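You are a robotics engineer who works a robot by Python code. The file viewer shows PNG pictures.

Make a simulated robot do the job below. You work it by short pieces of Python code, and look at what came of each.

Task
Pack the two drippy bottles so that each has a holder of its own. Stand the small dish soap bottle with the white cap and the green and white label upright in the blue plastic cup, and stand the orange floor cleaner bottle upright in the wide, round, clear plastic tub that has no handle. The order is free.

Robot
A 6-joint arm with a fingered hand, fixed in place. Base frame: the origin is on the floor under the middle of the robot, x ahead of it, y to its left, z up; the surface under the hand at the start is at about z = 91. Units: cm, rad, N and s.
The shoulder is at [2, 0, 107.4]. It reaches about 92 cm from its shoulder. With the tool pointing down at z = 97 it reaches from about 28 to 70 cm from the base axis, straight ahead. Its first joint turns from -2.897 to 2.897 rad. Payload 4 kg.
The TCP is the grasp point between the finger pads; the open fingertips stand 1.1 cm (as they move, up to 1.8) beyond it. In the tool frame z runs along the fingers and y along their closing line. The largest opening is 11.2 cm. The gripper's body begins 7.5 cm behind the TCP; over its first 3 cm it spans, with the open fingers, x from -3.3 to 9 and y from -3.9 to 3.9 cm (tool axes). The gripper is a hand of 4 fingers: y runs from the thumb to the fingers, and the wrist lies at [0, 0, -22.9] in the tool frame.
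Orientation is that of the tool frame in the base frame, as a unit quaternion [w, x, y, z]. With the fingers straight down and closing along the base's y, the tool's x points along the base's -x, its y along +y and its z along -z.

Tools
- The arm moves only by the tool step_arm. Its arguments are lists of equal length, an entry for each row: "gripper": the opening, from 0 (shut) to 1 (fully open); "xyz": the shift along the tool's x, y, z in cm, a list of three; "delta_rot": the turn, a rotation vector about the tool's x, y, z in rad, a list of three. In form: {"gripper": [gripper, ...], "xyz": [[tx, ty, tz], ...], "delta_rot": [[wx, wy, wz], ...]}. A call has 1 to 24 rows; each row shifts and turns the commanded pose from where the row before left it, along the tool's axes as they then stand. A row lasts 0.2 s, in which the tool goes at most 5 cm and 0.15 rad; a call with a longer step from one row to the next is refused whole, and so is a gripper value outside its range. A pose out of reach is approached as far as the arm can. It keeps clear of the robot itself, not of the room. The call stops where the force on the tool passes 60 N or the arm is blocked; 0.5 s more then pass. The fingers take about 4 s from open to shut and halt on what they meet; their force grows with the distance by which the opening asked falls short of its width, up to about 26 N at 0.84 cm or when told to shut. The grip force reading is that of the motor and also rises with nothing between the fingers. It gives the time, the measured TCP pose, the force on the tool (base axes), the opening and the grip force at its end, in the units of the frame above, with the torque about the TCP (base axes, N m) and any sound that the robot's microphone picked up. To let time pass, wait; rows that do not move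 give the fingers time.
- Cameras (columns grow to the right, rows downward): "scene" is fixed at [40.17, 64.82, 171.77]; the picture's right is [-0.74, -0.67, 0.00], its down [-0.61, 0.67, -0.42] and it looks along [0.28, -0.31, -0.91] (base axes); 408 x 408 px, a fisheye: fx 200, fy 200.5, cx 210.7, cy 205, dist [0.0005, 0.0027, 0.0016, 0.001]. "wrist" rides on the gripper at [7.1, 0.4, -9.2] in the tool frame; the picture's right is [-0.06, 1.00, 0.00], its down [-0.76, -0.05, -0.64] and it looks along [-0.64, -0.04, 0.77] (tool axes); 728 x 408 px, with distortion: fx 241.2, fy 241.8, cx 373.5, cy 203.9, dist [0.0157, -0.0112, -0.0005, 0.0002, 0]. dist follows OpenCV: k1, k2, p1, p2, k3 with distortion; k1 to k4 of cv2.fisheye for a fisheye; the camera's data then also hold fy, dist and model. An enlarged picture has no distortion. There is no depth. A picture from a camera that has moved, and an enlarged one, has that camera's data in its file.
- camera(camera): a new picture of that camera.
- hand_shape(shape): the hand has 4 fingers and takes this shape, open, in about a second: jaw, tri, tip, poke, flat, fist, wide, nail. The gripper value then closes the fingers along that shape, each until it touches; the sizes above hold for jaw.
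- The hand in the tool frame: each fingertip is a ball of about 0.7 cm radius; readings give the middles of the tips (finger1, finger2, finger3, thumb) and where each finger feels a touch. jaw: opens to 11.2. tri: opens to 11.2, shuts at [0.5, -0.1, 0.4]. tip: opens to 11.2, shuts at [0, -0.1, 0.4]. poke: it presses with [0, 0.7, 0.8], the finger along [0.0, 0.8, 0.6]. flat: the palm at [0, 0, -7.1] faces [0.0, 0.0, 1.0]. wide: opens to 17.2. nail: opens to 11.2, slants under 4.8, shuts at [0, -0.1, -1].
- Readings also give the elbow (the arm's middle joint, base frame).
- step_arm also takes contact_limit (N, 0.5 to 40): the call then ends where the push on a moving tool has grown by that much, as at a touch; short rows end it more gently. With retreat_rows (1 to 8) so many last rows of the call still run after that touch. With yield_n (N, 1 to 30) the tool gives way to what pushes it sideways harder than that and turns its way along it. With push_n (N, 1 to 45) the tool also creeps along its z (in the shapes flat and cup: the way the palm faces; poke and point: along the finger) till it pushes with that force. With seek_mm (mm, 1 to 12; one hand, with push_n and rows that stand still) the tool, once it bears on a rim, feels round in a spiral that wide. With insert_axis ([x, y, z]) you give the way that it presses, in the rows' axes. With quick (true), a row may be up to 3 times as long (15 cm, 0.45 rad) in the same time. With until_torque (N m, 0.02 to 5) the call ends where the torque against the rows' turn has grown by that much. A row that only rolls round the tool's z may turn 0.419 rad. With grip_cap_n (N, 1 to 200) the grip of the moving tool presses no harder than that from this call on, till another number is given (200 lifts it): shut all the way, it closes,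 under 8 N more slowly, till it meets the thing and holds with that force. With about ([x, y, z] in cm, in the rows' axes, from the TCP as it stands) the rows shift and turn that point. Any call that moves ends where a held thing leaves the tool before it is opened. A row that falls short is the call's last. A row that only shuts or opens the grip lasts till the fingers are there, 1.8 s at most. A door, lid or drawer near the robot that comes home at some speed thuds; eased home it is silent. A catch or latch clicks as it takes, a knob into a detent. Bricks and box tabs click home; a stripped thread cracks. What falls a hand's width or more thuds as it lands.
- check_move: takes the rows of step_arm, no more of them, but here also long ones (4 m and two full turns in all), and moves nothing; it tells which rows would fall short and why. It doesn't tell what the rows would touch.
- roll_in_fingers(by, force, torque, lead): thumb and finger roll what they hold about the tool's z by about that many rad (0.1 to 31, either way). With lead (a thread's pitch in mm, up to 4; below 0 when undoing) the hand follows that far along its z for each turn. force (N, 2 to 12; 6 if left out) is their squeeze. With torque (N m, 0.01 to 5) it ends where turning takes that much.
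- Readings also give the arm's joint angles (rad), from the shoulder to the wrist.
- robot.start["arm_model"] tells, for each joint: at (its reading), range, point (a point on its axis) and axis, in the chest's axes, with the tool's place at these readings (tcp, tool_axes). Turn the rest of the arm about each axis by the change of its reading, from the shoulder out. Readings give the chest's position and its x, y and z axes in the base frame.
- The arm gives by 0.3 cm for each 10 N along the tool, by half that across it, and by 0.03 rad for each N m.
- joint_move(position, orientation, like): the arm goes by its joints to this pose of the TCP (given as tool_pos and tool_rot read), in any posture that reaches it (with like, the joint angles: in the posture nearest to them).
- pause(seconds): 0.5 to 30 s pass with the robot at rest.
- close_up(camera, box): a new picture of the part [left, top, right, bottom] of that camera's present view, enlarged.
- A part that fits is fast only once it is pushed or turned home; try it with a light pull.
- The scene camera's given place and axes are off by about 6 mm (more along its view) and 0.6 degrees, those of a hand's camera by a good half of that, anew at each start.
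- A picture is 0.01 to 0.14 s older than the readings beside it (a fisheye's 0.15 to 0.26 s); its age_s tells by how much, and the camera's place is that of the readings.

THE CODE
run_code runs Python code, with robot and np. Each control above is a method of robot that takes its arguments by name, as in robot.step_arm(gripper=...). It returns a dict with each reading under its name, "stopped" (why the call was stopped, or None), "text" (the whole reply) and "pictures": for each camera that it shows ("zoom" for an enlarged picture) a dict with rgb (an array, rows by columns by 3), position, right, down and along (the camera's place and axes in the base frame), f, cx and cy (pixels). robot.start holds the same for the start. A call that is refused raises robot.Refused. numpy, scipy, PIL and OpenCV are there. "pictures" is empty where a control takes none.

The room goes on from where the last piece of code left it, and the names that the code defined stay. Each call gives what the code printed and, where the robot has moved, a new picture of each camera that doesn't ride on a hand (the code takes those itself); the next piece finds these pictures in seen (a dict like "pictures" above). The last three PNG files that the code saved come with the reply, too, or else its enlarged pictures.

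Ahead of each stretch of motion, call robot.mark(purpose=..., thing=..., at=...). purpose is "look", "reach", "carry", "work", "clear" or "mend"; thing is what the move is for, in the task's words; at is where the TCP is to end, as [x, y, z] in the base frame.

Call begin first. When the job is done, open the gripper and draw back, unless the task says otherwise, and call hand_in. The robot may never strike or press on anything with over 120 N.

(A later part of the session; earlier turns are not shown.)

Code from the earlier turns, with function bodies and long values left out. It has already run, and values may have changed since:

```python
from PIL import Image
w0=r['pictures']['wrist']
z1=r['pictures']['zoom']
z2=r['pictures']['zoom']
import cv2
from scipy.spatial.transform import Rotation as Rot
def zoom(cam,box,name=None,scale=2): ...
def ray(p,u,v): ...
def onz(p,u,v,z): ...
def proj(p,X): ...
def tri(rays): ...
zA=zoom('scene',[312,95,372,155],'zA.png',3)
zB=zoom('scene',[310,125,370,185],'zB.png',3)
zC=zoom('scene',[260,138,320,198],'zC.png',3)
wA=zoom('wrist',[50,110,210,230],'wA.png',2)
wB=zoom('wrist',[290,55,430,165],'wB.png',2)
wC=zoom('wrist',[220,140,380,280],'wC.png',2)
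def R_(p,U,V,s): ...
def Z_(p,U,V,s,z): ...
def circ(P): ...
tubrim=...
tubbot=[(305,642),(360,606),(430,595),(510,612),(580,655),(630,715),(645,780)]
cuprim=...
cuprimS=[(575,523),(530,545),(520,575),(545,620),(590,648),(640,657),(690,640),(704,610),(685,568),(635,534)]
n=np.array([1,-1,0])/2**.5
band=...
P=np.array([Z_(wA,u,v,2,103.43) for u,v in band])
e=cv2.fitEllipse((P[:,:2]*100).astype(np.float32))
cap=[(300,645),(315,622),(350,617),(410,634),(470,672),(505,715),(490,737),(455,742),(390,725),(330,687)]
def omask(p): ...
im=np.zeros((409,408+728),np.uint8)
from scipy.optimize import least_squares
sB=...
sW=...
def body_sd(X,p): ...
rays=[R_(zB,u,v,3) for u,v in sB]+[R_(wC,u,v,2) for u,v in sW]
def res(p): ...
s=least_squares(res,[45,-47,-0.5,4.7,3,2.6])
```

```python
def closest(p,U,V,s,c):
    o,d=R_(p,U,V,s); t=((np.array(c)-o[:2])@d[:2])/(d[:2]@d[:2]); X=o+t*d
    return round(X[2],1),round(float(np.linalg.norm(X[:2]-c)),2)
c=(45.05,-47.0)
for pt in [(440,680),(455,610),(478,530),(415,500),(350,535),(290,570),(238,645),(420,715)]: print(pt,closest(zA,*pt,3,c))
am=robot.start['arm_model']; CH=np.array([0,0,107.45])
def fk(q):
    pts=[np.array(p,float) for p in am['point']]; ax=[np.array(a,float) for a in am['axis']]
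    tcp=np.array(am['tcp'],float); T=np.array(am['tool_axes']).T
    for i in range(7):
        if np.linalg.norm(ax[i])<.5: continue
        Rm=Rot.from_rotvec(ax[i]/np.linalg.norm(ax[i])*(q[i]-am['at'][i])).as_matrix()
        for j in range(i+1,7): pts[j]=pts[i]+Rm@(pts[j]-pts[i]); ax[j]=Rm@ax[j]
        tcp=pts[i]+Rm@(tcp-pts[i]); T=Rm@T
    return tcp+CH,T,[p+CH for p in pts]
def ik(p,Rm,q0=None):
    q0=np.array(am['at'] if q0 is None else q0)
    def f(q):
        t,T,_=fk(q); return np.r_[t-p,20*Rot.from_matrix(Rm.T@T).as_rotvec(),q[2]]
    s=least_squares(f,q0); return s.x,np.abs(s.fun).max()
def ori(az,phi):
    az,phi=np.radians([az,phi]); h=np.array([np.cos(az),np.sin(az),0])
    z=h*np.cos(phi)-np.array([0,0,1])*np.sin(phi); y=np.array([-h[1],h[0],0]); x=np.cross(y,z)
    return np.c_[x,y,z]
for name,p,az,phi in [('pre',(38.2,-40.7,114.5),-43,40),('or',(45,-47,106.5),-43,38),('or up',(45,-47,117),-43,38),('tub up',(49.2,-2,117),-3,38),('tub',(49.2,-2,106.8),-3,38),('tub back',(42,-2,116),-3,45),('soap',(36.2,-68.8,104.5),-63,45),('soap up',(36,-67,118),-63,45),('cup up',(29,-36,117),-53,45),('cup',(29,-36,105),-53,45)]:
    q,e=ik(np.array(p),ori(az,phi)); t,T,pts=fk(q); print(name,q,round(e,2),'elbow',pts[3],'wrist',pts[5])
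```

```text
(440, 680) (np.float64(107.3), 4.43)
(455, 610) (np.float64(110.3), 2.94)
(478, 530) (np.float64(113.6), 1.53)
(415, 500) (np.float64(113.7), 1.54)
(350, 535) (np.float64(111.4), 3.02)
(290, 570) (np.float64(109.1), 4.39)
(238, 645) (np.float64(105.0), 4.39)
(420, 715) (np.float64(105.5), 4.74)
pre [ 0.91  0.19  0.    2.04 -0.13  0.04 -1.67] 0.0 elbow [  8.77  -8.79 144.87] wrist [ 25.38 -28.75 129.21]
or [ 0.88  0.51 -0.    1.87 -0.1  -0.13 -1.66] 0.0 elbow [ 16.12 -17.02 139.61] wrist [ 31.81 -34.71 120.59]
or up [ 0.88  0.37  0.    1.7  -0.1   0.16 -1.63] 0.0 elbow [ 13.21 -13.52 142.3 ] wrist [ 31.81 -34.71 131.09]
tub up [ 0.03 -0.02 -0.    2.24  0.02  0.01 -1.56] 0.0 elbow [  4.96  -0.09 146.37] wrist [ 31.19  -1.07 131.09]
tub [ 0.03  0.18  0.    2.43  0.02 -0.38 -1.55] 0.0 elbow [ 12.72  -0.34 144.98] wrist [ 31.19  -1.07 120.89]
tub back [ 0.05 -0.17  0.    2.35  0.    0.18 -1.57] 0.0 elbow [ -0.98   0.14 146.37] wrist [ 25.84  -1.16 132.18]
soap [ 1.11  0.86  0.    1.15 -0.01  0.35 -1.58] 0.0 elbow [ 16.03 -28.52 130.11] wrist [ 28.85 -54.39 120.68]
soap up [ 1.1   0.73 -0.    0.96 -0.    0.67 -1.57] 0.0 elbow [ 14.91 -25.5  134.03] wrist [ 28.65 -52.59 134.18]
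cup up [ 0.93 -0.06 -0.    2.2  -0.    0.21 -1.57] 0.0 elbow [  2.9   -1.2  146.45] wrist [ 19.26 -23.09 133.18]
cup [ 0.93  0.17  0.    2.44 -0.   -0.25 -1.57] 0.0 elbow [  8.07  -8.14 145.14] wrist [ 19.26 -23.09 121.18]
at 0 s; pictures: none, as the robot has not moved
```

```python
from scipy.interpolate import CubicSpline, PchipInterpolator
from scipy.spatial.transform import Slerp
def q2R(q): return Rot.from_quat([q[1],q[2],q[3],q[0]]).as_matrix()
cmd={'p':np.array(robot.start['tool_pos'],float),'R':q2R(robot.start['tool_rot']),'g':1.0}
def rows_of(poses):
    p,Rm=cmd['p'].copy(),cmd['R'].copy(); G=[];X=[];W=[]
    for (pp,RR,g) in poses:
        X.append((Rm.T@(np.array(pp)-p)).tolist()); W.append(Rot.from_matrix(Rm.T@RR).as_rotvec().tolist()); G.append(float(g))
        p,Rm=np.array(pp,float),RR
    return dict(gripper=G,xyz=X,delta_rot=W)
def ease(N,a=0.25):
    t=(np.arange(N*50)+.5)/(N*50); v=np.clip(np.minimum(t,1-t)/a,0,1); s=np.cumsum(v); s/=s[-1]; return s[49::50]
def bez(ctrl,R1,g1,N,rspan=(0,1),gspan=(0,1),a=0.25):
    from math import comb
    C=np.array([cmd['p']]+[np.array(c,float) for c in ctrl]); k=len(C)-1
    t=np.linspace(0,1,600); B=sum(comb(k,i)*np.outer(t**i*(1-t)**(k-i),C[i]) for i in range(k+1))
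    L=np.r_[0,np.cumsum(np.linalg.norm(np.diff(B,axis=0),axis=1))]; L/=L[-1]
    sl=Slerp([0,1],Rot.from_matrix([cmd['R'],R1])); out=[]
    for s in ease(N,a):
        p=np.array([np.interp(s,L,B[:,i]) for i in range(3)])
        fr=np.clip((s-rspan[0])/(rspan[1]-rspan[0]),0,1); fg=np.clip((s-gspan[0])/(gspan[1]-gspan[0]),0,1)
        out.append((p,sl(fr).as_matrix(),cmd['g']+(g1-cmd['g'])*fg))
    return out
def check(poses,verbose=True):
    rw=rows_of(poses); print('max step',np.linalg.norm(rw['xyz'],axis=1).max().round(2),np.linalg.norm(rw['delta_rot'],axis=1).max().round(3))
    r=robot.check_move(**rw); print(r['text']); return r
def go(poses,**kw):
    global last
    r=robot.step_arm(**rows_of(poses),**kw); last=r
    if r['stopped']:
        cmd.update(p=np.array(r['tool_pos'],float),R=q2R(r['tool_rot']),g=poses[-1][2])
    else: cmd.update(p=np.array(poses[-1][0],float),R=poses[-1][1],g=poses[-1][2])
    print(r['text']); print('stopped:',r['stopped'],'| cmd',cmd['p'],'err',np.array(r['tool_pos'])-cmd['p'],np.round(Rot.from_matrix(q2R(r['tool_rot'])@cmd['R'].T).as_rotvec(),3).tolist())
    return r
Ro=ori(-43,38); ho=np.array([np.cos(np.radians(-43)),np.sin(np.radians(-43)),0])
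Po=np.array([45.05,-47.0,106.0]); pre=Po-9.5*ho+[0,0,5.5]
ps=bez([pre-4*ho+[0,0,3],pre],Ro,0.9,12)
r=check(ps)
q=None
for p,Rm,g in ps:
    q,e=ik(p,Rm,q); t,T,pts=fk(q); print(p,'wrist n',round(pts[5]@n,1),'z',round(pts[5][2],1),'cam',p+Rm@[9,0,-7.5])
```

```text
max step 2.34 0.129
every row is in reach
fingertips at the last pose, as now bent (base frame): [[41.8, -35.5, 109.7], [42.6, -36.3, 111.1], [43.5, -37.1, 112.6], [33.9, -45.4, 111.3]]
[ 25.85 -30.83 124.99] wrist n 39.7 z 147.9 cam [ 16.73 -30.67 132.34]
[ 26.55 -31.35 124.21] wrist n 39.5 z 147.0 cam [ 17.1  -30.7  131.11]
[ 27.71 -32.22 122.91] wrist n 39.1 z 145.5 cam [ 17.81 -30.74 129.  ]
[ 29.1  -33.28 121.35] wrist n 38.6 z 143.5 cam [ 18.82 -30.79 126.4 ]
[ 30.49 -34.34 119.8 ] wrist n 38.1 z 141.2 cam [ 20.01 -30.88 123.74]
[ 31.88 -35.41 118.25] wrist n 37.7 z 138.7 cam [ 21.38 -31.01 121.04]
[ 33.26 -36.49 116.72] wrist n 37.3 z 136.1 cam [ 22.93 -31.2  118.32]
[ 34.65 -37.59 115.19] wrist n 37.2 z 133.2 cam [ 24.67 -31.48 115.6 ]
[ 36.04 -38.72 113.69] wrist n 37.2 z 130.2 cam [ 26.57 -31.86 112.92]
[ 37.19 -39.7  112.46] wrist n 37.3 z 127.7 cam [ 28.28 -32.28 110.73]
[ 37.87 -40.31 111.74] wrist n 37.5 z 126.1 cam [ 29.36 -32.6  109.44]
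[ 38.1  -40.52 111.5 ] wrist n 37.6 z 125.6 cam [ 29.73 -32.71 109.03]
at 0 s; pictures: scene
```

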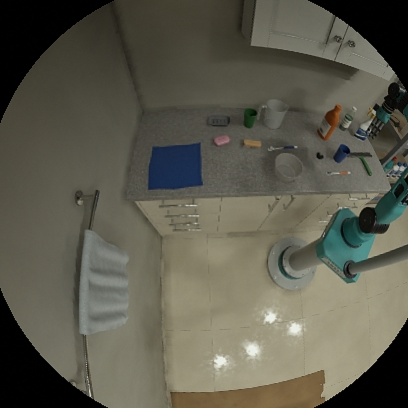

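```python
robot.mark(purpose='reach',thing='orange floor cleaner bottle',at=Po.tolist())
r=go(ps)
def wrist(name):
    r=robot.camera(camera='wrist'); w=r['pictures']['wrist']
    Image.fromarray(w['rgb']).resize((1456,816),Image.LANCZOS).save(name); return w
w1=wrist('w1.png'); pose1=(np.array(last['tool_pos']),q2R(last['tool_rot']))
w1A=zoom('wrist',[230,20,520,400],'w1A.png',2)
print({k:v for k,v in w1.items() if k!='rgb'})
```

```text
clock: 2.9
tool_pos: [38.06, -40.48, 111.32]
tool_rot: [0.409, 0.33, 0.836, -0.16]
contact_force: [-0.2, -0.2, 0.0]
wrist_torque: [0.05, 0.0, -0.01]
grip_width: 10.13
finger_force: 0.1
shape: jaw
fingertips: [[1.91, 5.72, 0.46], [0.05, 5.65, 0.49], [-1.87, 5.64, 0.51], [0.0, -5.9, 0.35]]
joint angles: [0.92, 0.236, 0.0, 2.131, -0.136, -0.124, -1.691]
elbow: [9.55, -9.99, 144.28]
joints allow a turn about the tool's z of: [4.712, -1.222]
chest position: [-0.04, 0.07, 107.47]
chest axes: [[1.0, 0.0, 0.0], [0.0, 1.0, 0.0], [0.0, 0.0, 1.0]]
stopped: None | cmd [ 38.1  -40.52 111.5 ] err [-0.04  0.04 -0.18] [0.001, -0.003, -0.0]
{'position': array([ 29.85, -32.4 , 111.45]), 'right': array([0.71, 0.7 , 0.05]), 'down': array([-0.06, -0.01,  1.  ]), 'along': array([ 0.7 , -0.71,  0.03]), 'f': 241.2, 'cx': 373.5, 'cy': 203.9, 'fy': 241.8, 'dist': array([ 0.02, -0.01, -0.  ,  0.  ,  0.  ]), 'model': 'radial', 'age_s': 0.109}
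at 3 s; pictures: scene, w1.png, w1A.png
```

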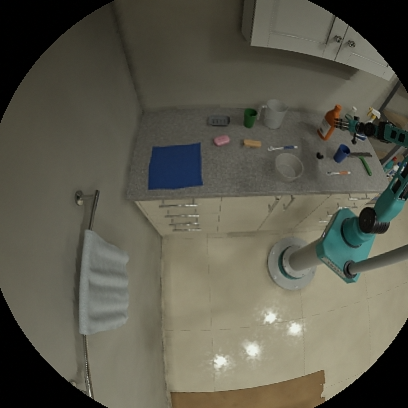

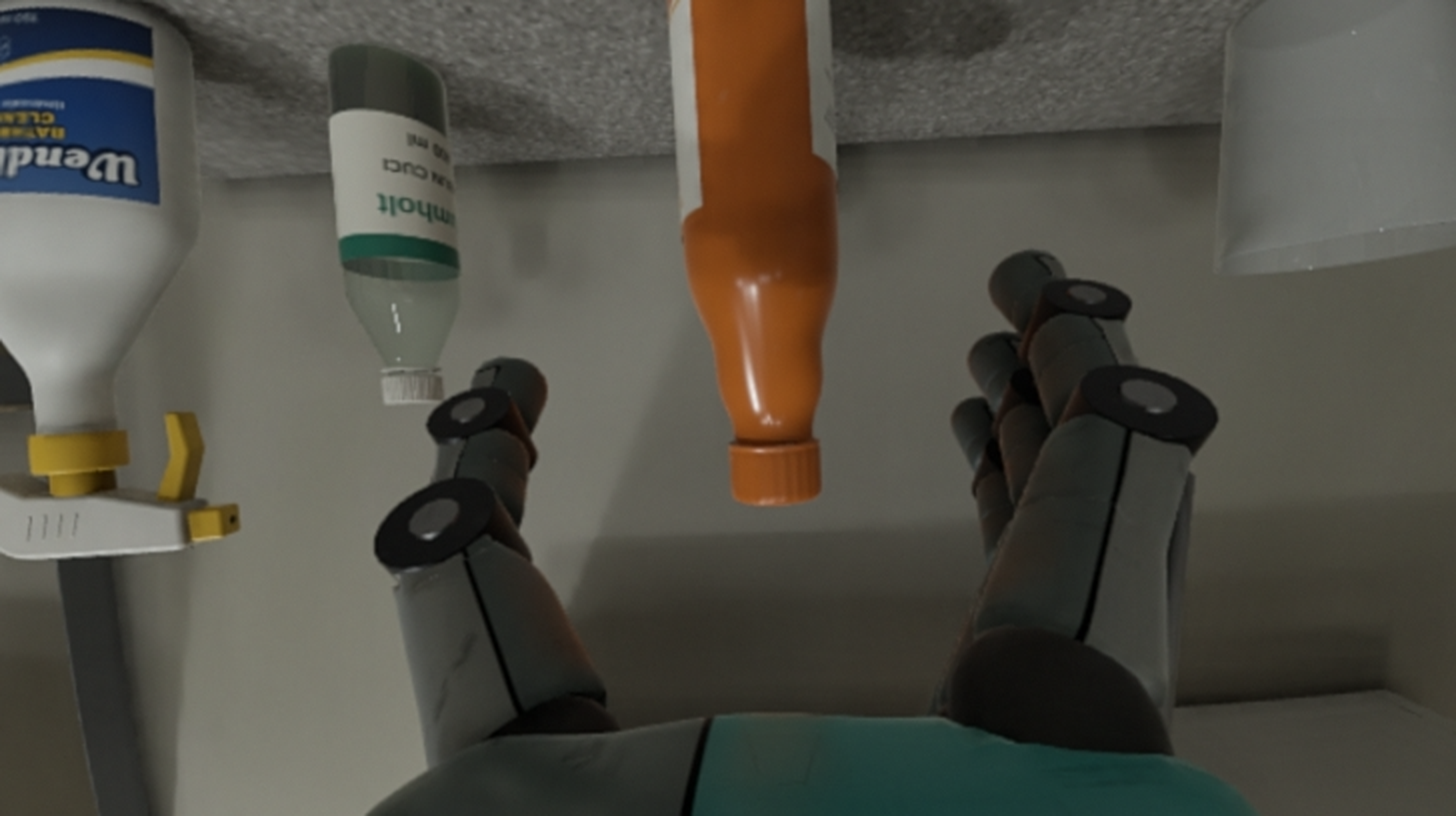

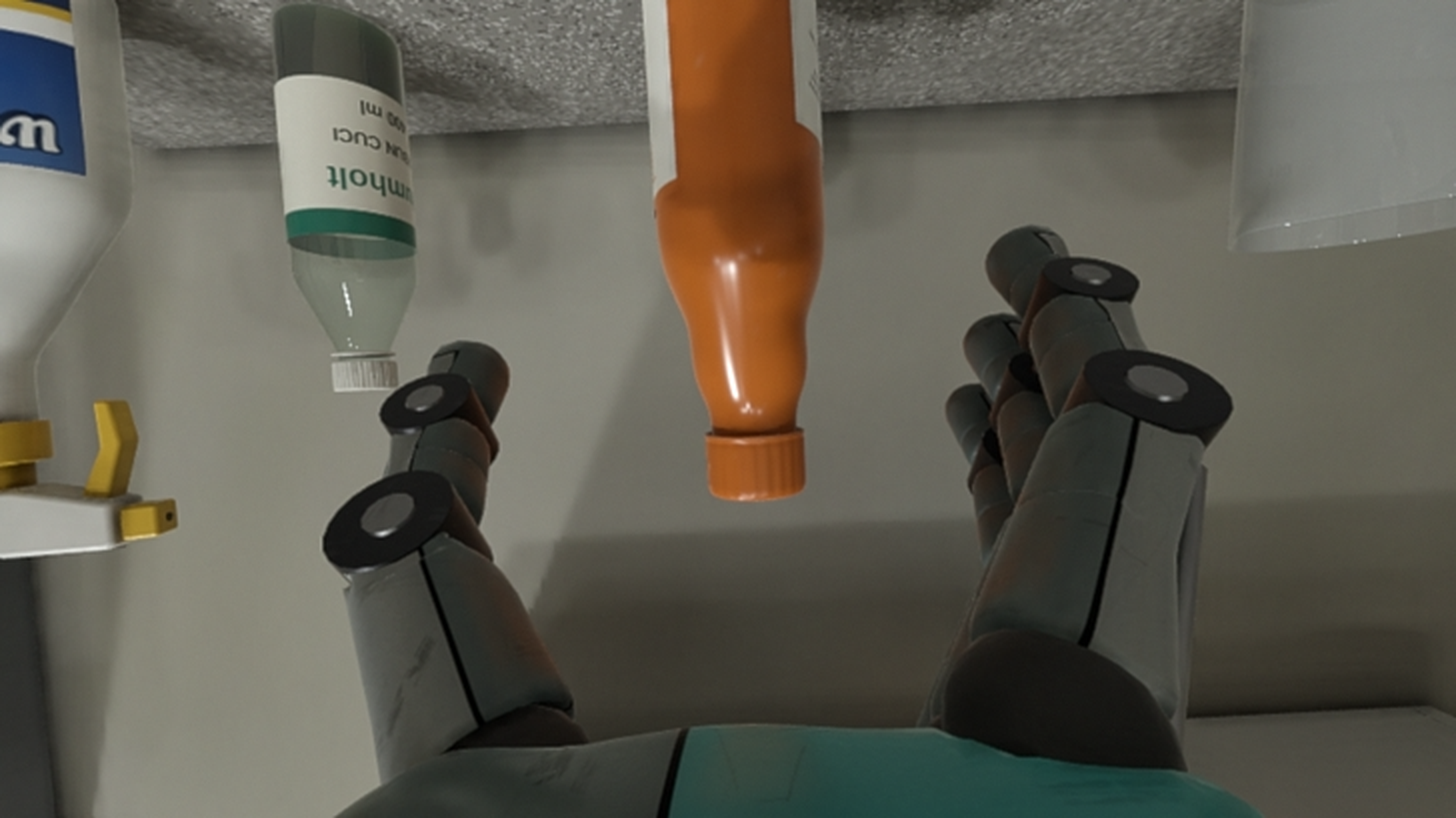

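```python
print('orange cap',tri([R_(zA,497,449,3),R_(w1A,757,494,2)]))
w1B=zoom('wrist',[130,15,260,210],'w1B.png',2)
print('soap cap',tri([R_(zA,778,417,3),R_(wA,403,680,2),R_(w1A,365,389,2)]))
print('soap cap wrist only',tri([R_(wA,403,680,2),R_(w1A,365,389,2)]))
print('nozzle',tri([R_(zA,1084,352,3),R_(w1A,170,517,2)]))
sW1=[(644,10),(648,90),(653,180),(816,10),(820,90),(823,170)]
rays=[R_(zB,u,v,3) for u,v in sB]+[R_(wC,u,v,2) for u,v in sW]+[R_(w1A,u,v,2) for u,v in sW1]*2
s=least_squares(res,[45,-47,-0.7,4.7,3,2.6]); print(s.x,np.degrees(s.x[2]),s.fun)
for pt in [(653,180),(823,170),(660,240),(822,240),(675,290),(815,290),(690,340),(806,340),(707,440),(804,436),(709,488),(805,485)]: print(pt,closest(w1A,*pt,2,(45.05,-47.0)))
tips=np.array(last['fingertips']); print(proj(w1A,pose1[0]+tips@pose1[1].T)*2+.5)
print('label corners', tri([R_(wC,643,332,2),R_(w1A,677,179,2)]), tri([R_(wC,781,370,2),R_(w1A,796,122,2),R_(zB,415,289,3)]))
zE=zoom('scene',[315,95,385,165],'zE.png',3)
print(proj(zE,pose1[0]+tips@pose1[1].T)*3+1)
```

```text
orange cap (array([ 45.23, -46.77, 116.53]), [np.float64(0.37600501732162783), np.float64(0.37600501732161606)])
soap cap (array([ 36.35, -69.45, 111.26]), [np.float64(0.36329390446982884), np.float64(0.14030116388267172), np.float64(0.25299220966685665)])
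soap cap wrist only (array([ 36.56, -69.65, 111.07]), [np.float64(0.03272026499050304), np.float64(0.03272026499049365)])
nozzle (array([ 27.91, -71.33, 117.14]), [np.float64(0.20934503648092437), np.float64(0.20934503648091934)])
[ 45.06 -46.59  -0.5    4.98   3.29   1.57] -28.586299935021323 [-0.27  0.05  0.23  0.06 -0.06 -0.51 -0.4  -0.3  -0.57 -0.13  0.02 -0.01
  0.01  0.05  0.14  0.33  0.2   0.05  0.03  0.08  0.06 -0.06  0.38  0.45
 -0.07 -0.11 -0.12 -0.14 -0.12 -0.13  0.09  0.11  0.09 -0.14 -0.12 -0.13
  0.09  0.11  0.09]
(653, 180) (np.float64(103.6), 2.96)
(823, 170) (np.float64(103.7), 3.72)
(660, 240) (np.float64(105.9), 2.81)
(822, 240) (np.float64(106.3), 3.57)
(675, 290) (np.float64(107.9), 2.33)
(815, 290) (np.float64(108.2), 3.22)
(690, 340) (np.float64(109.9), 1.84)
(806, 340) (np.float64(110.1), 2.78)
(707, 440) (np.float64(113.9), 1.37)
(804, 436) (np.float64(113.9), 2.53)
(709, 488) (np.float64(115.9), 1.39)
(805, 485) (np.float64(115.9), 2.48)
[[1012.26  266.71]
 [ 984.22  343.39]
 [ 963.56  407.51]
 [ 474.76  374.33]]
label corners (array([ 40.98, -45.53, 104.9 ]), [np.float64(0.12321337345374514), np.float64(0.12321337345373325)]) (array([ 43.07, -42.42, 104.1 ]), [np.float64(0.11121409413588765), np.float64(0.4441379605939668), np.float64(0.3705334537950609)])
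[[260.58 721.19]
 [270.89 685.3 ]
 [280.82 647.59]
 [466.84 672.97]]
at 3 s; pictures: w1B.png, zE.png
```

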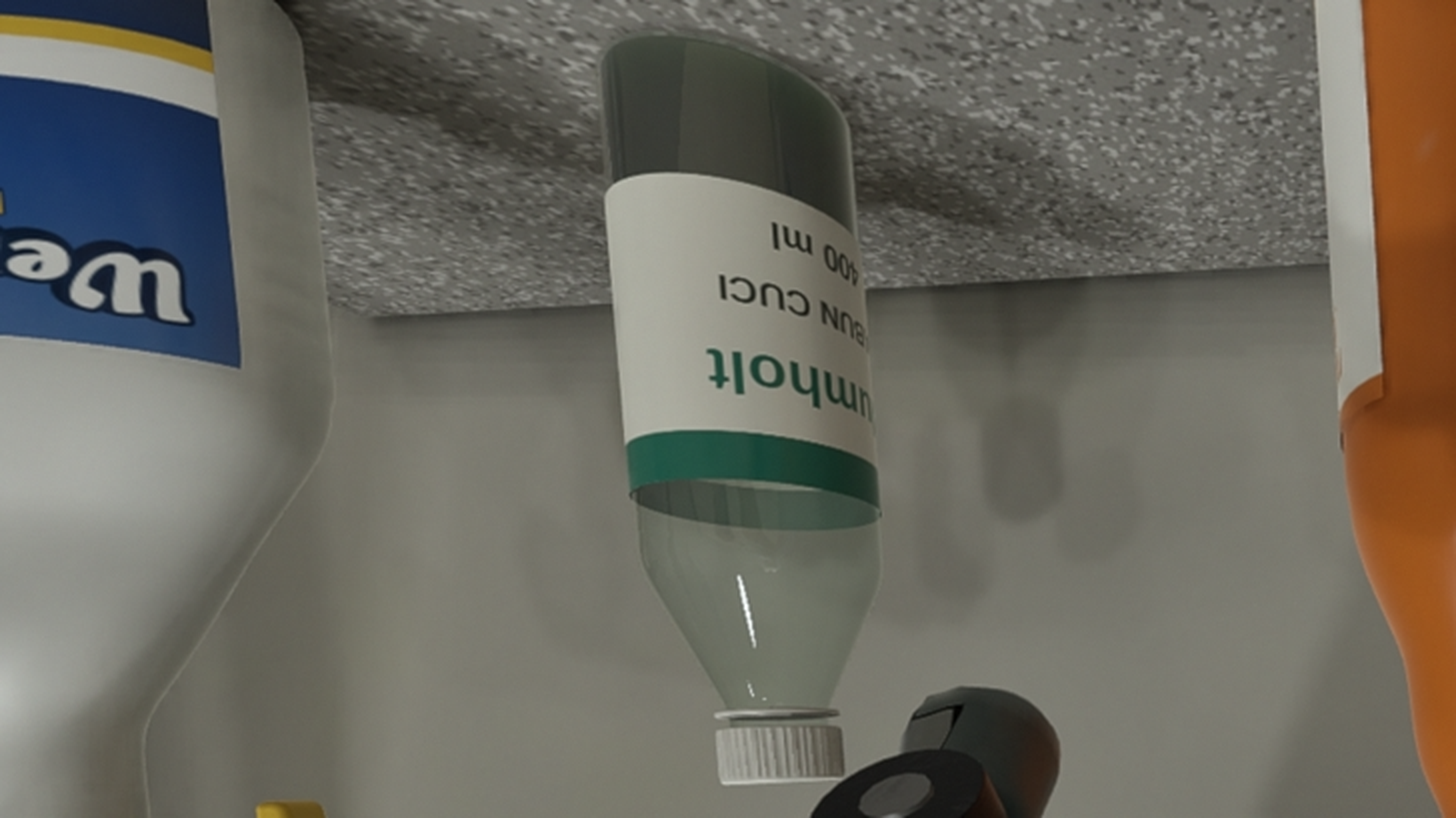

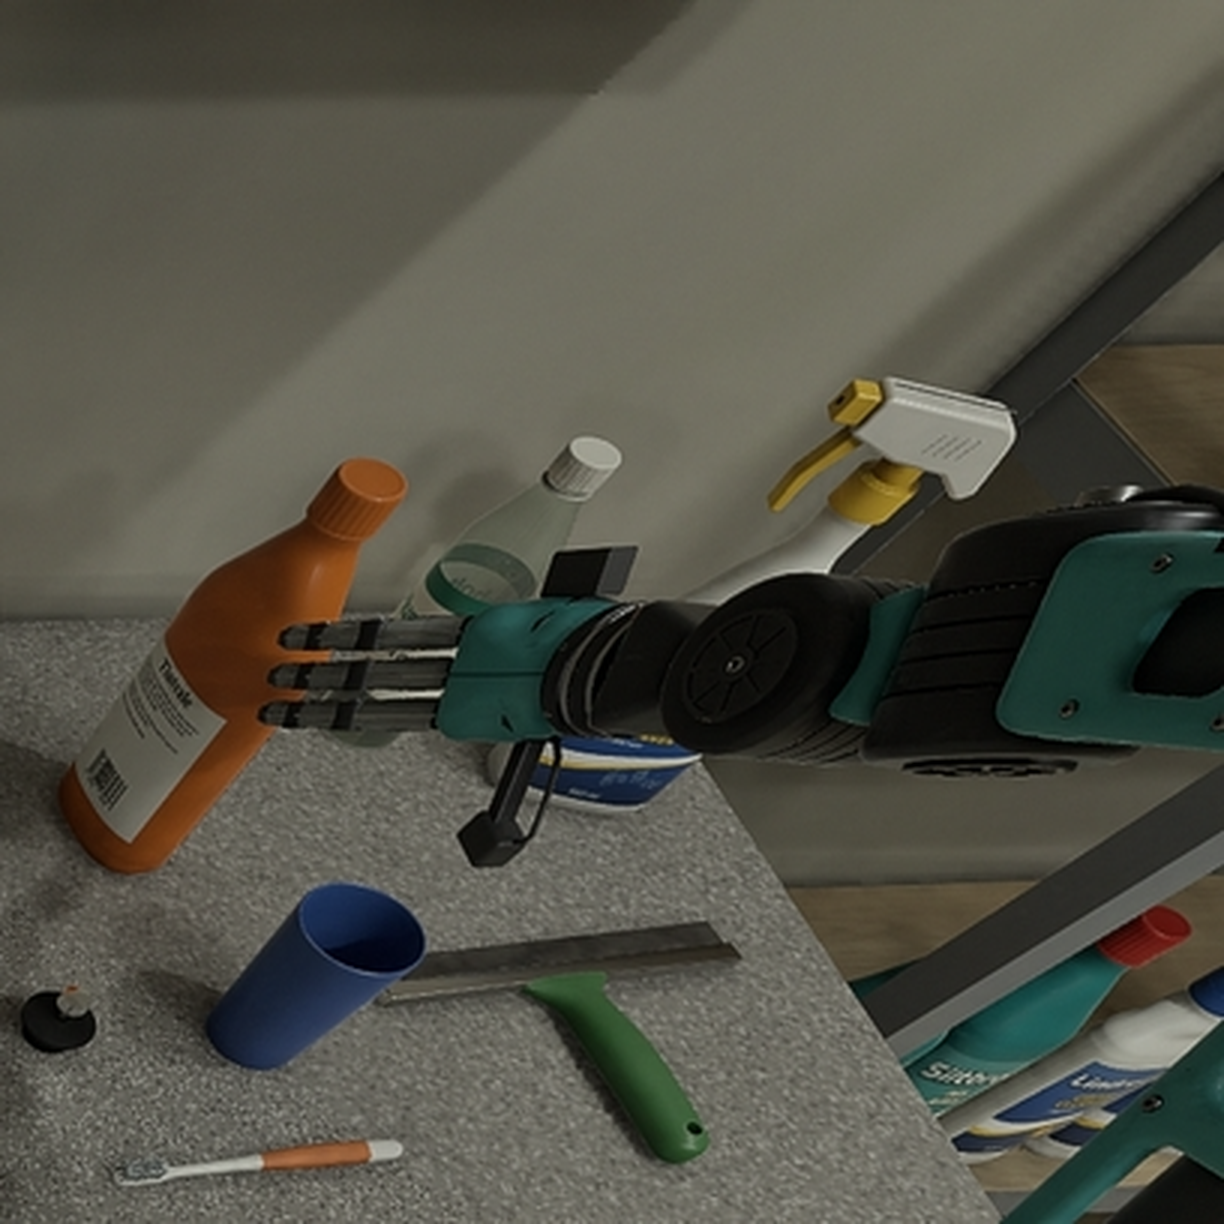

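```python
def corr(p,x):
    # x: 6 numbers in the camera's own axes
    M=np.c_[p['right'],p['down'],p['along']]; M2=M@Rot.from_rotvec(x[3:]).as_matrix()
    q=dict(p); q['position']=np.array(p['position'])+M@x[:3]; q['right'],q['down'],q['along']=M2.T; return q
def isS(p): return abs(p['position'][2]-171.77)<.01
cal=np.zeros(12)
def C(p,x=None):
    x=cal if x is None else x
    return corr(p,x[:6] if isS(p) else x[6:])
obs={
'soapcap':[(zA,778,417,3),(wA,403,680,2),(w1B,783,780,2)],
'band':[(zA,641,570,3),(wA,730,438,2),(w1B,756,505,2)],
'cup':[(zB,612,590,3),(wB,564,385,2)],
'knob':[(zB,195,696,3),(wB,1026,702,2)],
'plug':[(zB,173,721,3),(wB,1019,658,2)],
'otb1':[(zB,467,926,3),(w0,808,98,2)],
'otb2':[(zB,622,910,3),(w0,732,25,2)],
'btb1':[(zC,447,312,3),(w0,898,426,2)],
'btb2':[(zC,657,280,3),(w0,856,403,2)],
'ocap':[(zA,497,449,3),(w1A,757,490,2)],
'nozzle':[(zA,1084,352,3),(w1A,170,517,2)],
'lab1':[(wC,643,332,2),(w1A,677,179,2)],
'lab2':[(wC,781,370,2),(w1A,796,122,2),(zB,415,289,3)],
'spraylab':[(zA,795,684,3),(w1B,241,368,2),(w0,168,208,2)],
'corner':[(zB,950,124,3),(w1B,372,317,2)],
}
known=[(zE,270,714,3,pose1[0]+pose1[1]@tips[0]),(zE,278,677,3,pose1[0]+pose1[1]@tips[1]),(zE,290,638,3,pose1[0]+pose1[1]@tips[2]),
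       (w1A,997,348,2,pose1[0]+pose1[1]@tips[1]),(w1A,474,379,2,pose1[0]+pose1[1]@tips[3])]
def ba(x):
    r=[x[:3]/[.5,.5,.8],x[3:6]/.009,x[6:9]/.3,x[9:]/.005]; Xs={}
    for k,o in obs.items():
        rs=[R_(C(p,x),u,v,s) for p,u,v,s in o]; X,_=tri(rs); Xs[k]=X
        for oo,d in rs: r.append(np.cross(X-oo,d)/.1)
    for p,u,v,s,X in known:
        oo,d=R_(C(p,x),u,v,s); r.append(np.cross(X-oo,d)/.15)
    r.append((Xs['soapcap']-Xs['band'])[:2]/.1)
    ba.X=Xs
    return np.concatenate(r)
s=least_squares(ba,np.zeros(12)); cal=s.x; ba(cal); print(np.round(cal,4).tolist(),s.cost,(ba(np.zeros(12))**2).sum()/2); ba(cal)
for k,X in ba.X.items(): print(k,X)
c=ba.X['ocap'][:2]
for pt in [(644,10),(816,10),(653,180),(823,170),(660,240),(822,240),(675,290),(815,290)]: print(pt,closest(C(w1A),*pt,2,c))
c=ba.X['band'][:2]
for pt in [(602,80),(850,130),(606,195),(858,235),(630,490),(880,512),(640,550),(882,570),(725,708),(832,706),(717,728),(843,728),(720,778),(845,775)]: print(pt,closest(C(w1B),*pt,2,c))
print('tub bottom',circ([Z_(C(zC),u,v,3,91.3) for u,v in tubbot])[:2])
for z in (97,98,99): print('tub rim',z,circ([Z_(C(zC),u,v,3,z) for u,v in tubrim])[:2])
```

```text
[0.1592, 0.1269, 0.4318, -0.0085, 0.0025, -0.0113, -0.2591, -0.07, 0.314, -0.0018, 0.0056, -0.0019] 12.711518732119734 125.79897038251815
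soapcap [ 36.64 -69.06 111.13]
band [ 36.61 -69.33 102.85]
cup [ 29.24 -35.98 101.  ]
knob [ 39.4  -26.96  94.27]
plug [ 39.3  -27.03  92.43]
otb1 [ 24.38 -26.37  91.75]
otb2 [ 19.8  -31.67  91.89]
btb1 [ 58.2  -14.92  91.57]
btb2 [ 53.95 -20.29  91.95]
ocap [ 45.4  -46.85 116.09]
nozzle [ 28.38 -70.58 117.  ]
lab1 [ 40.75 -45.37 105.14]
lab2 [ 43.27 -42.57 103.77]
spraylab [ 26.8  -70.02 100.83]
corner [ 28.33 -94.51  91.07]
(644, 10) (np.float64(97.2), 3.44)
(816, 10) (np.float64(97.7), 3.17)
(653, 180) (np.float64(103.7), 3.44)
(823, 170) (np.float64(103.7), 3.18)
(660, 240) (np.float64(106.0), 3.3)
(822, 240) (np.float64(106.3), 3.04)
(675, 290) (np.float64(107.9), 2.82)
(815, 290) (np.float64(108.2), 2.69)
(602, 80) (np.float64(91.5), 2.84)
(850, 130) (np.float64(91.1), 3.07)
(606, 195) (np.float64(94.7), 2.95)
(858, 235) (np.float64(94.3), 3.09)
(630, 490) (np.float64(102.8), 2.93)
(880, 512) (np.float64(102.8), 3.16)
(640, 550) (np.float64(104.4), 2.82)
(882, 570) (np.float64(104.6), 3.1)
(725, 708) (np.float64(108.9), 1.16)
(832, 706) (np.float64(108.9), 1.51)
(717, 728) (np.float64(109.5), 1.38)
(843, 728) (np.float64(109.6), 1.76)
(720, 778) (np.float64(111.0), 1.4)
(845, 775) (np.float64(111.0), 1.72)
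tub bottom (array([48.78, -1.28]), np.float64(5.56))
tub rim 97 (array([48.9 , -2.26]), np.float64(7.52))
tub rim 98 (array([48.78, -1.36]), np.float64(7.42))
tub rim 99 (array([48.67, -0.46]), np.float64(7.32))
at 3 s; pictures: none, as the robot has not moved
```

```python
Po=np.array([45.3,-46.85,105.3]); Ro=ori(-42,38)
robot.mark(purpose='reach',thing='orange floor cleaner bottle',at=Po.tolist())
ps=bez([Po],Ro,0.8,8,gspan=(0.4,1),a=0.35)
ps+= [(Po,Ro,0.0)]
r=go(ps)
w2=wrist('w2.png'); zF=zoom('scene',[305,95,375,165],'zF.png',2)
```

```text
clock: 6.9
tool_pos: [45.28, -46.96, 105.16]
tool_rot: [0.408, 0.322, 0.84, -0.155]
contact_force: [0.2, -0.2, 1.0]
wrist_torque: [0.02, -0.02, 0.0]
grip_width: 5.45
finger_force: 26.1
shape: jaw
fingertips: [[1.93, 3.25, 0.39], [-0.02, 3.36, 0.41], [-1.95, 3.28, 0.37], [0.01, -3.56, 0.3]]
touch: [[1.89, 2.9, 0.49], [-0.01, 2.92, 0.36], [-1.92, 2.86, 0.42], [0.0, -3.25, 0.2]]
joint angles: [0.885, 0.534, 0.0, 1.869, -0.124, -0.159, -1.684]
elbow: [16.69, -17.9, 138.91]
joints allow a turn about the tool's z of: [4.538, -1.222]
chest position: [-0.04, 0.07, 107.47]
chest axes: [[1.0, 0.0, 0.0], [0.0, 1.0, 0.0], [0.0, 0.0, 1.0]]
stopped: None | cmd [ 45.3  -46.85 105.3 ] err [-0.02 -0.11 -0.14] [0.005, 0.002, 0.002]
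at 7 s; pictures: scene, w2.png, zF.png
```

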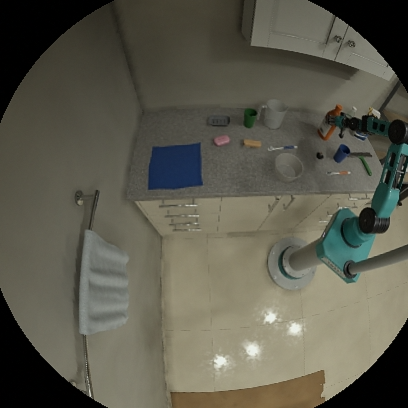

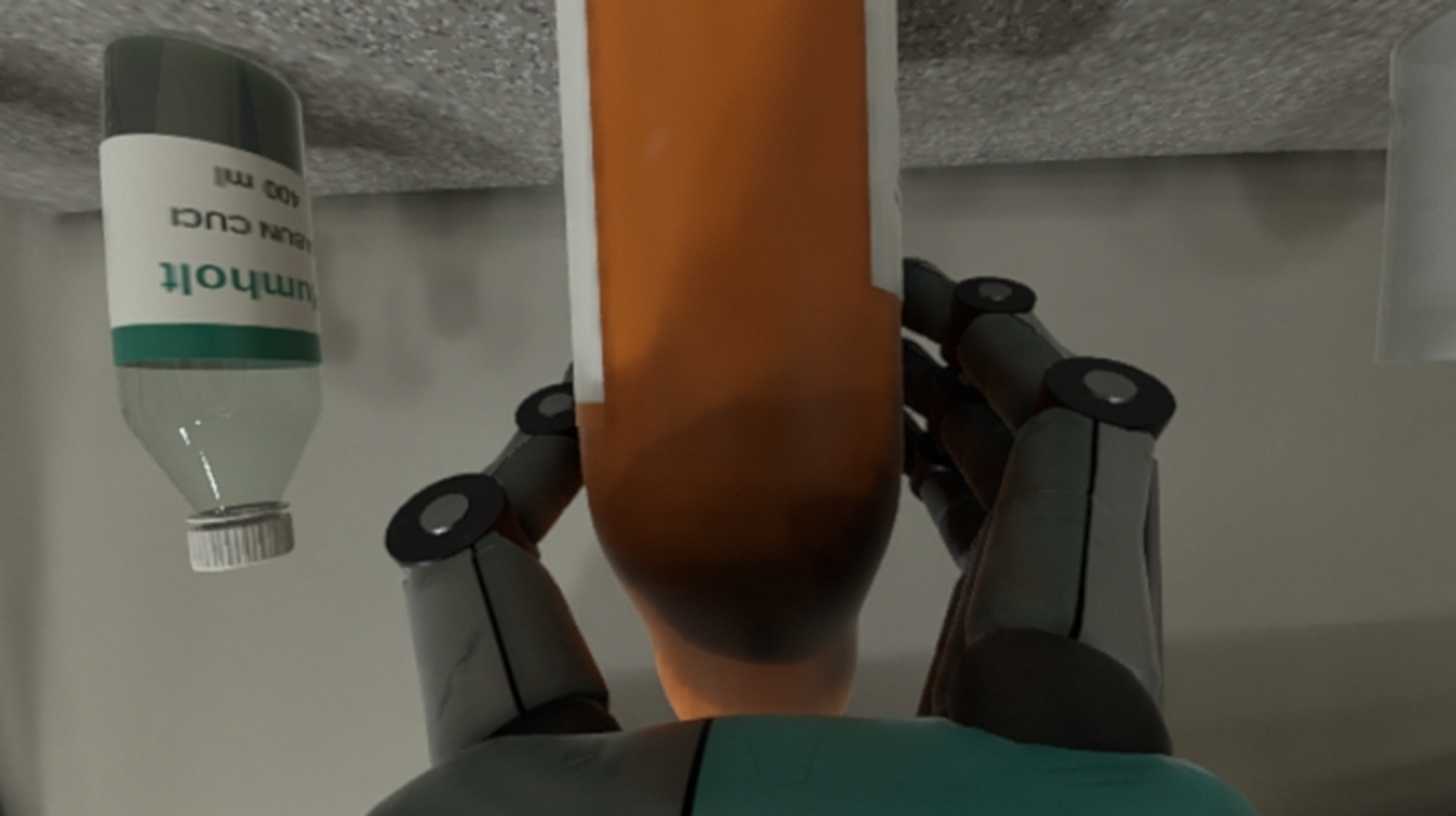

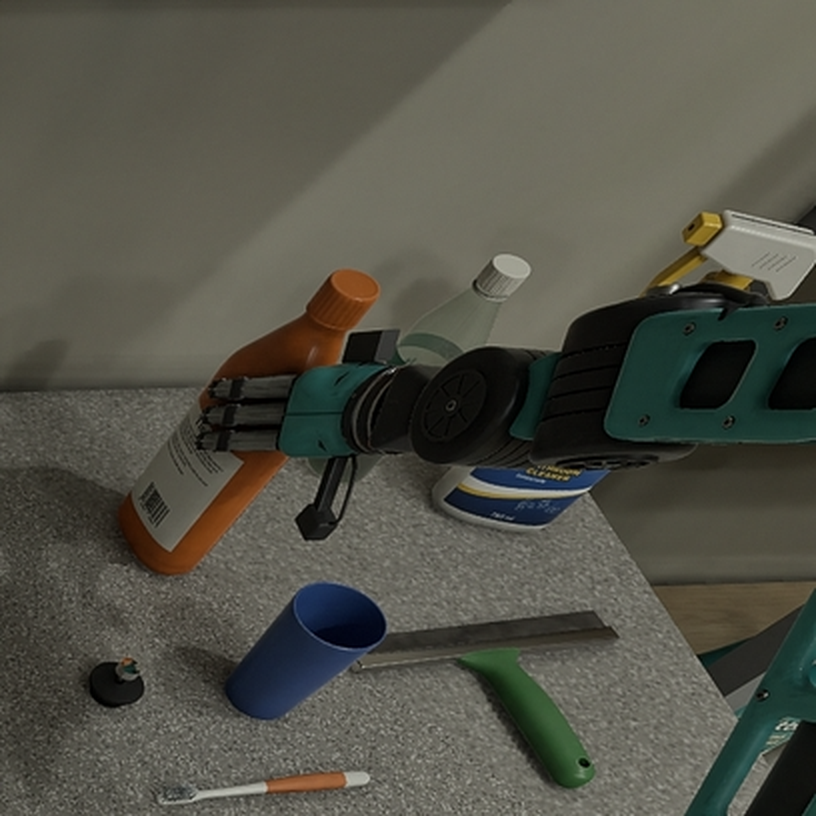

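```python
w2B=zoom('wrist',[30,5,190,300],None)
Image.fromarray(w2B['rgb']).resize((1456,818),Image.LANCZOS).save('w2B.png')
print('jug',Z_(C(z2),145,185,1,91))
Pt=np.array([48.8,-1.4,105.3]); Rt=ori(-3,38)
robot.mark(purpose='carry',thing='orange floor cleaner bottle',at=Pt.tolist())
ps=bez([Po+[0,0,13],np.array([47,-38,119.]),Pt+[0,-10,13],Pt+[0,0,10.5]],Rt,0.0,22,rspan=(0.12,1),a=0.3)
print(np.array([p for p,_,_ in ps]))
rc=check(ps)
if 'every row is in reach' in rc['text']:
    r=go(ps)
    w3=wrist('w3.png'); zG=zoom('scene',[255,110,345,200],'zG.png',3)
```

```text
jug [ 73.52 -28.26  91.  ]
[[ 45.3  -46.85 105.56]
 [ 45.3  -46.83 106.34]
 [ 45.32 -46.72 107.63]
 [ 45.38 -46.4  109.42]
 [ 45.51 -45.55 111.59]
 [ 45.75 -43.79 113.8 ]
 [ 46.1  -40.99 115.56]
 [ 46.45 -37.77 116.65]
 [ 46.79 -34.42 117.3 ]
 [ 47.1  -31.03 117.66]
 [ 47.39 -27.62 117.84]
 [ 47.66 -24.2  117.89]
 [ 47.91 -20.78 117.84]
 [ 48.14 -17.36 117.7 ]
 [ 48.34 -13.95 117.49]
 [ 48.52 -10.63 117.21]
 [ 48.64  -7.79 116.89]
 [ 48.73  -5.48 116.58]
 [ 48.77  -3.69 116.28]
 [ 48.79  -2.41 116.03]
 [ 48.8   -1.65 115.86]
 [ 48.8   -1.4  115.8 ]]
max step 3.43 0.05
every row is in reach
fingertips at the last pose, as now bent (base frame): [[48.1, 1.9, 114.0], [49.3, 1.9, 115.5], [50.5, 1.8, 117.0], [48.9, -5.1, 115.5]]
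clock: 11.6
tool_pos: [48.6, -1.5, 115.75]
tool_rot: [0.438, 0.025, 0.899, -0.015]
contact_force: [0.1, 0.0, -4.4]
wrist_torque: [0.03, -0.04, 0.01]
grip_width: 5.41
finger_force: 26.3
shape: jaw
fingertips: [[1.93, 3.25, 0.39], [-0.02, 3.36, 0.41], [-1.95, 3.28, 0.37], [0.08, -3.64, 0.27]]
touch: [[1.87, 2.9, 0.5], [0.06, 2.89, 0.37], [-1.89, 2.91, 0.42], [0.2, -3.16, 0.22]]
joint angles: [0.002, -0.012, 0.0, 2.283, 0.045, -0.037, -1.539]
elbow: [5.23, -0.11, 146.31]
joints allow a turn about the tool's z of: [4.538, -1.396]
chest position: [-0.03, 0.07, 107.47]
chest axes: [[1.0, 0.0, -0.0001], [0.0, 1.0, 0.0], [0.0001, 0.0, 1.0]]
stopped: None | cmd [ 48.8  -1.4 115.8] err [-0.2  -0.1  -0.05] [-0.005, 0.001, -0.006]
at 12 s; pictures: scene, w2B.png, w3.png, zG.png
```

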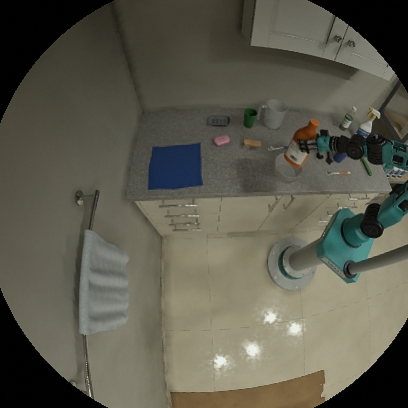

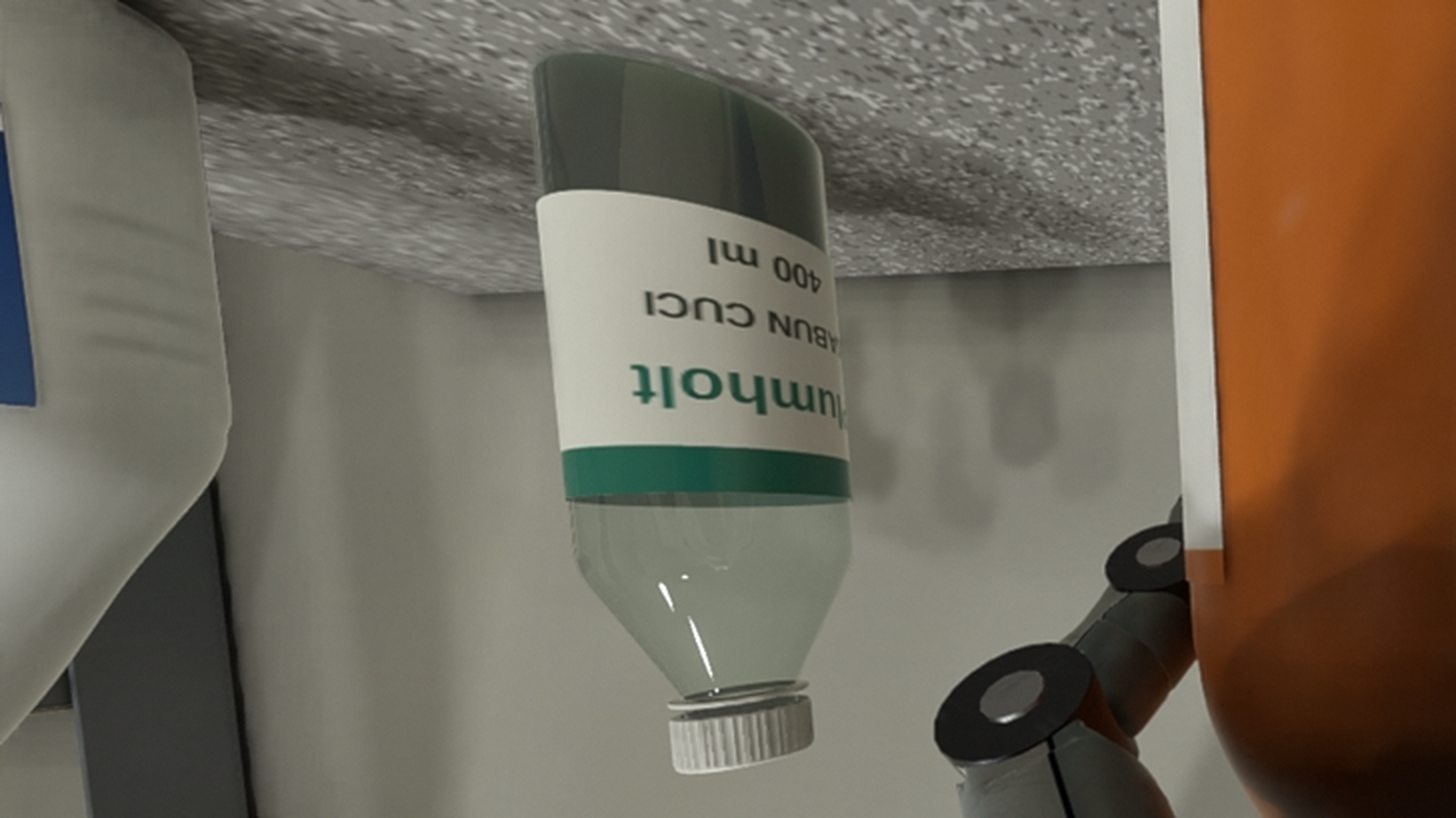

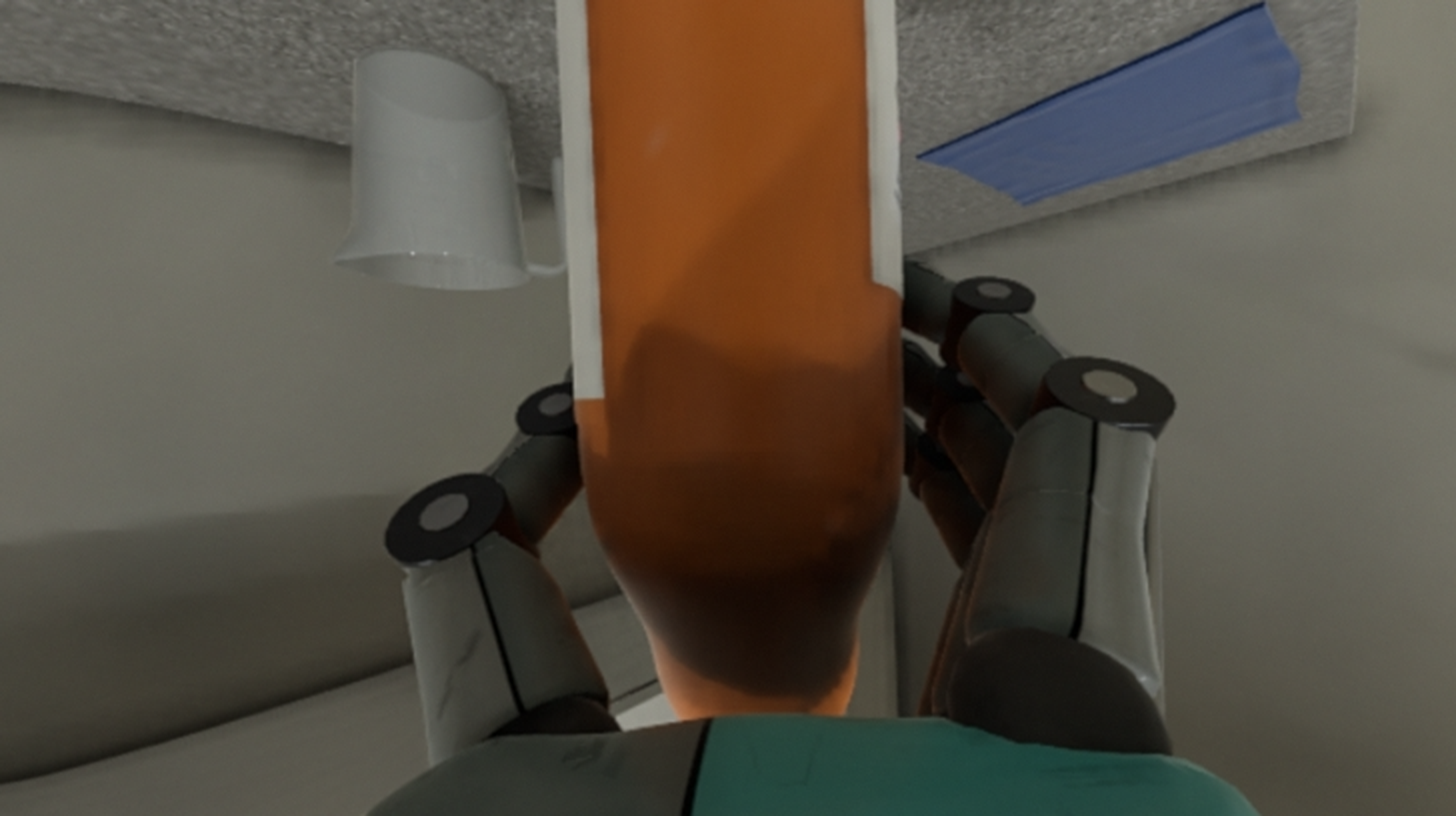

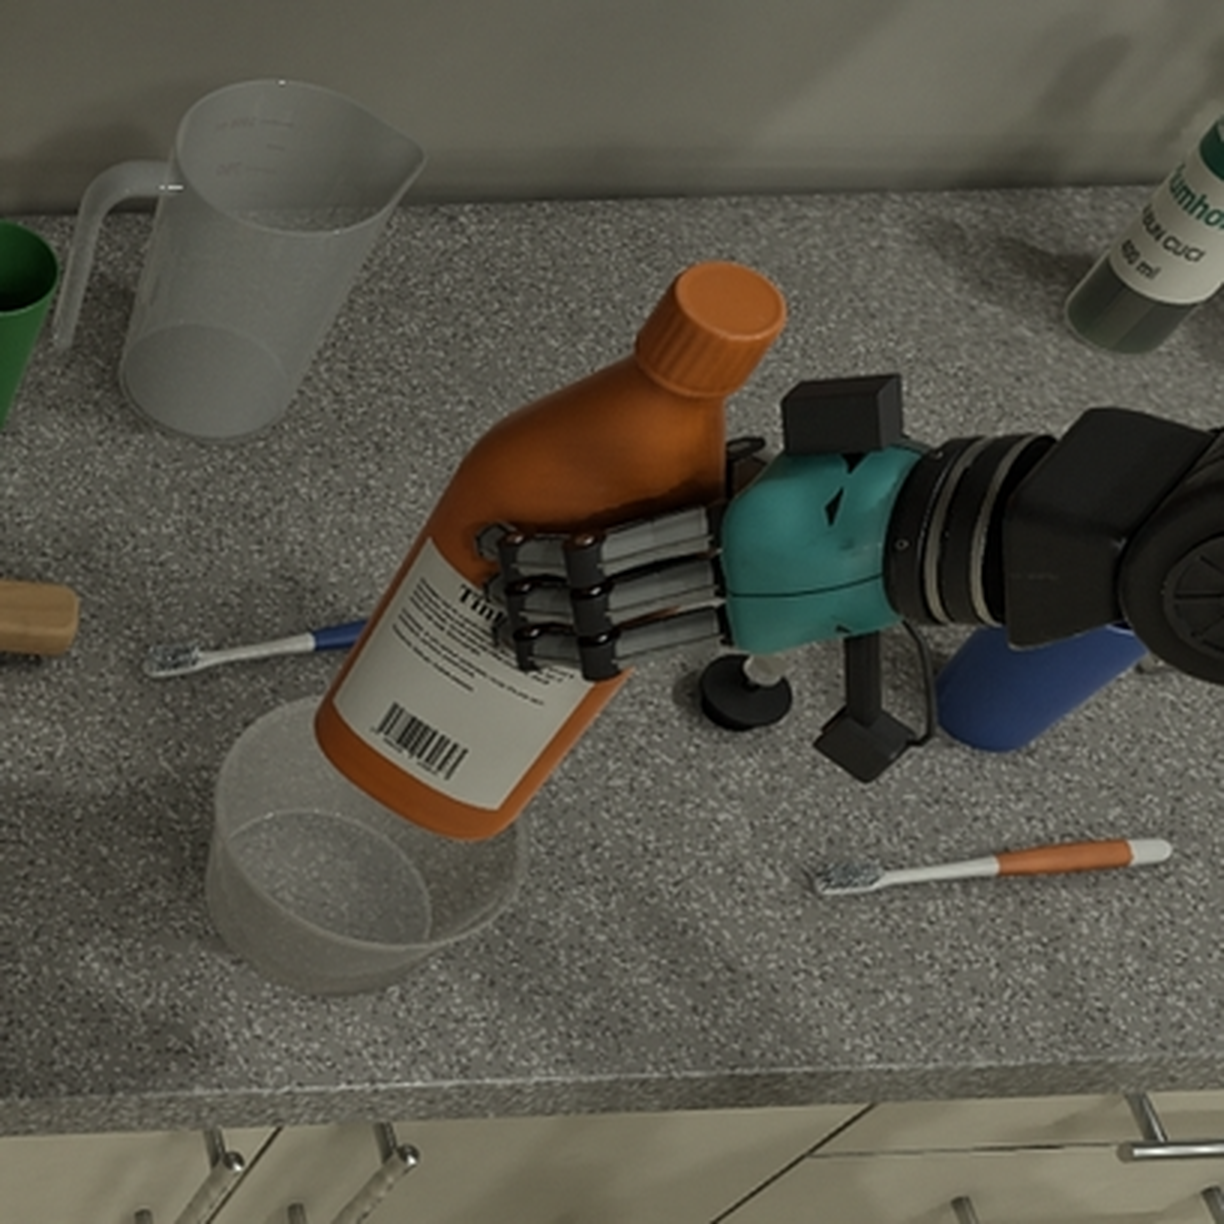

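```python
print('cap',Z_(C(zG),731,301,3,126.65))
B=np.array([Z_(C(zG),u,v,3,101.9) for u,v in [(316,725),(325,755),(360,793),(400,820),(440,837),(470,840),(495,834)]]); print(B)
from PIL import ImageDraw
def overlay(p,curves,name,s=3):
    im=Image.fromarray(p['rgb']); im=im.resize((im.width*s,im.height*s),Image.LANCZOS); d=ImageDraw.Draw(im)
    for X,col in curves:
        uv=(proj(C(p),X)+.5)*s-.5; d.line([tuple(a) for a in uv],fill=col,width=1)
    im.save(name)
t=np.linspace(0,2*np.pi,90)
def ring(c,r,z): return np.c_[c[0]+r*np.cos(t),c[1]+r*np.sin(t),np.full_like(t,z)]
def sup(c,a,b,th,z,e=2.6):
    u=a*np.sign(np.cos(t))*np.abs(np.cos(t))**(2/e); v=b*np.sign(np.sin(t))*np.abs(np.sin(t))**(2/e); th=np.radians(th)
    return np.c_[c[0]+u*np.cos(th)-v*np.sin(th),c[1]+u*np.sin(th)+v*np.cos(th),np.full_like(t,z)]
zH=zoom('scene',[265,130,325,190])
overlay(zH,[(ring((48.78,-1.3),5.56,91.3),'red'),(ring((48.78,-1.3),7.42,98.05),'red'),(sup((48.6,-1.6),4.7,3.1,-3,101.9),'cyan'),(sup((48.6,-1.6),4.7,3.1,-3,91.4),'yellow')],'ov.png')
```

```text
cap [ 48.09  -1.99 126.65]
[[ 53.02  -0.54 101.9 ]
 [ 51.76   0.63 101.9 ]
 [ 49.41   1.35 101.9 ]
 [ 47.27   1.39 101.9 ]
 [ 45.45   0.96 101.9 ]
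 [ 44.37   0.18 101.9 ]
 [ 43.72  -0.87 101.9 ]]
at 12 s; pictures: ov.png
```

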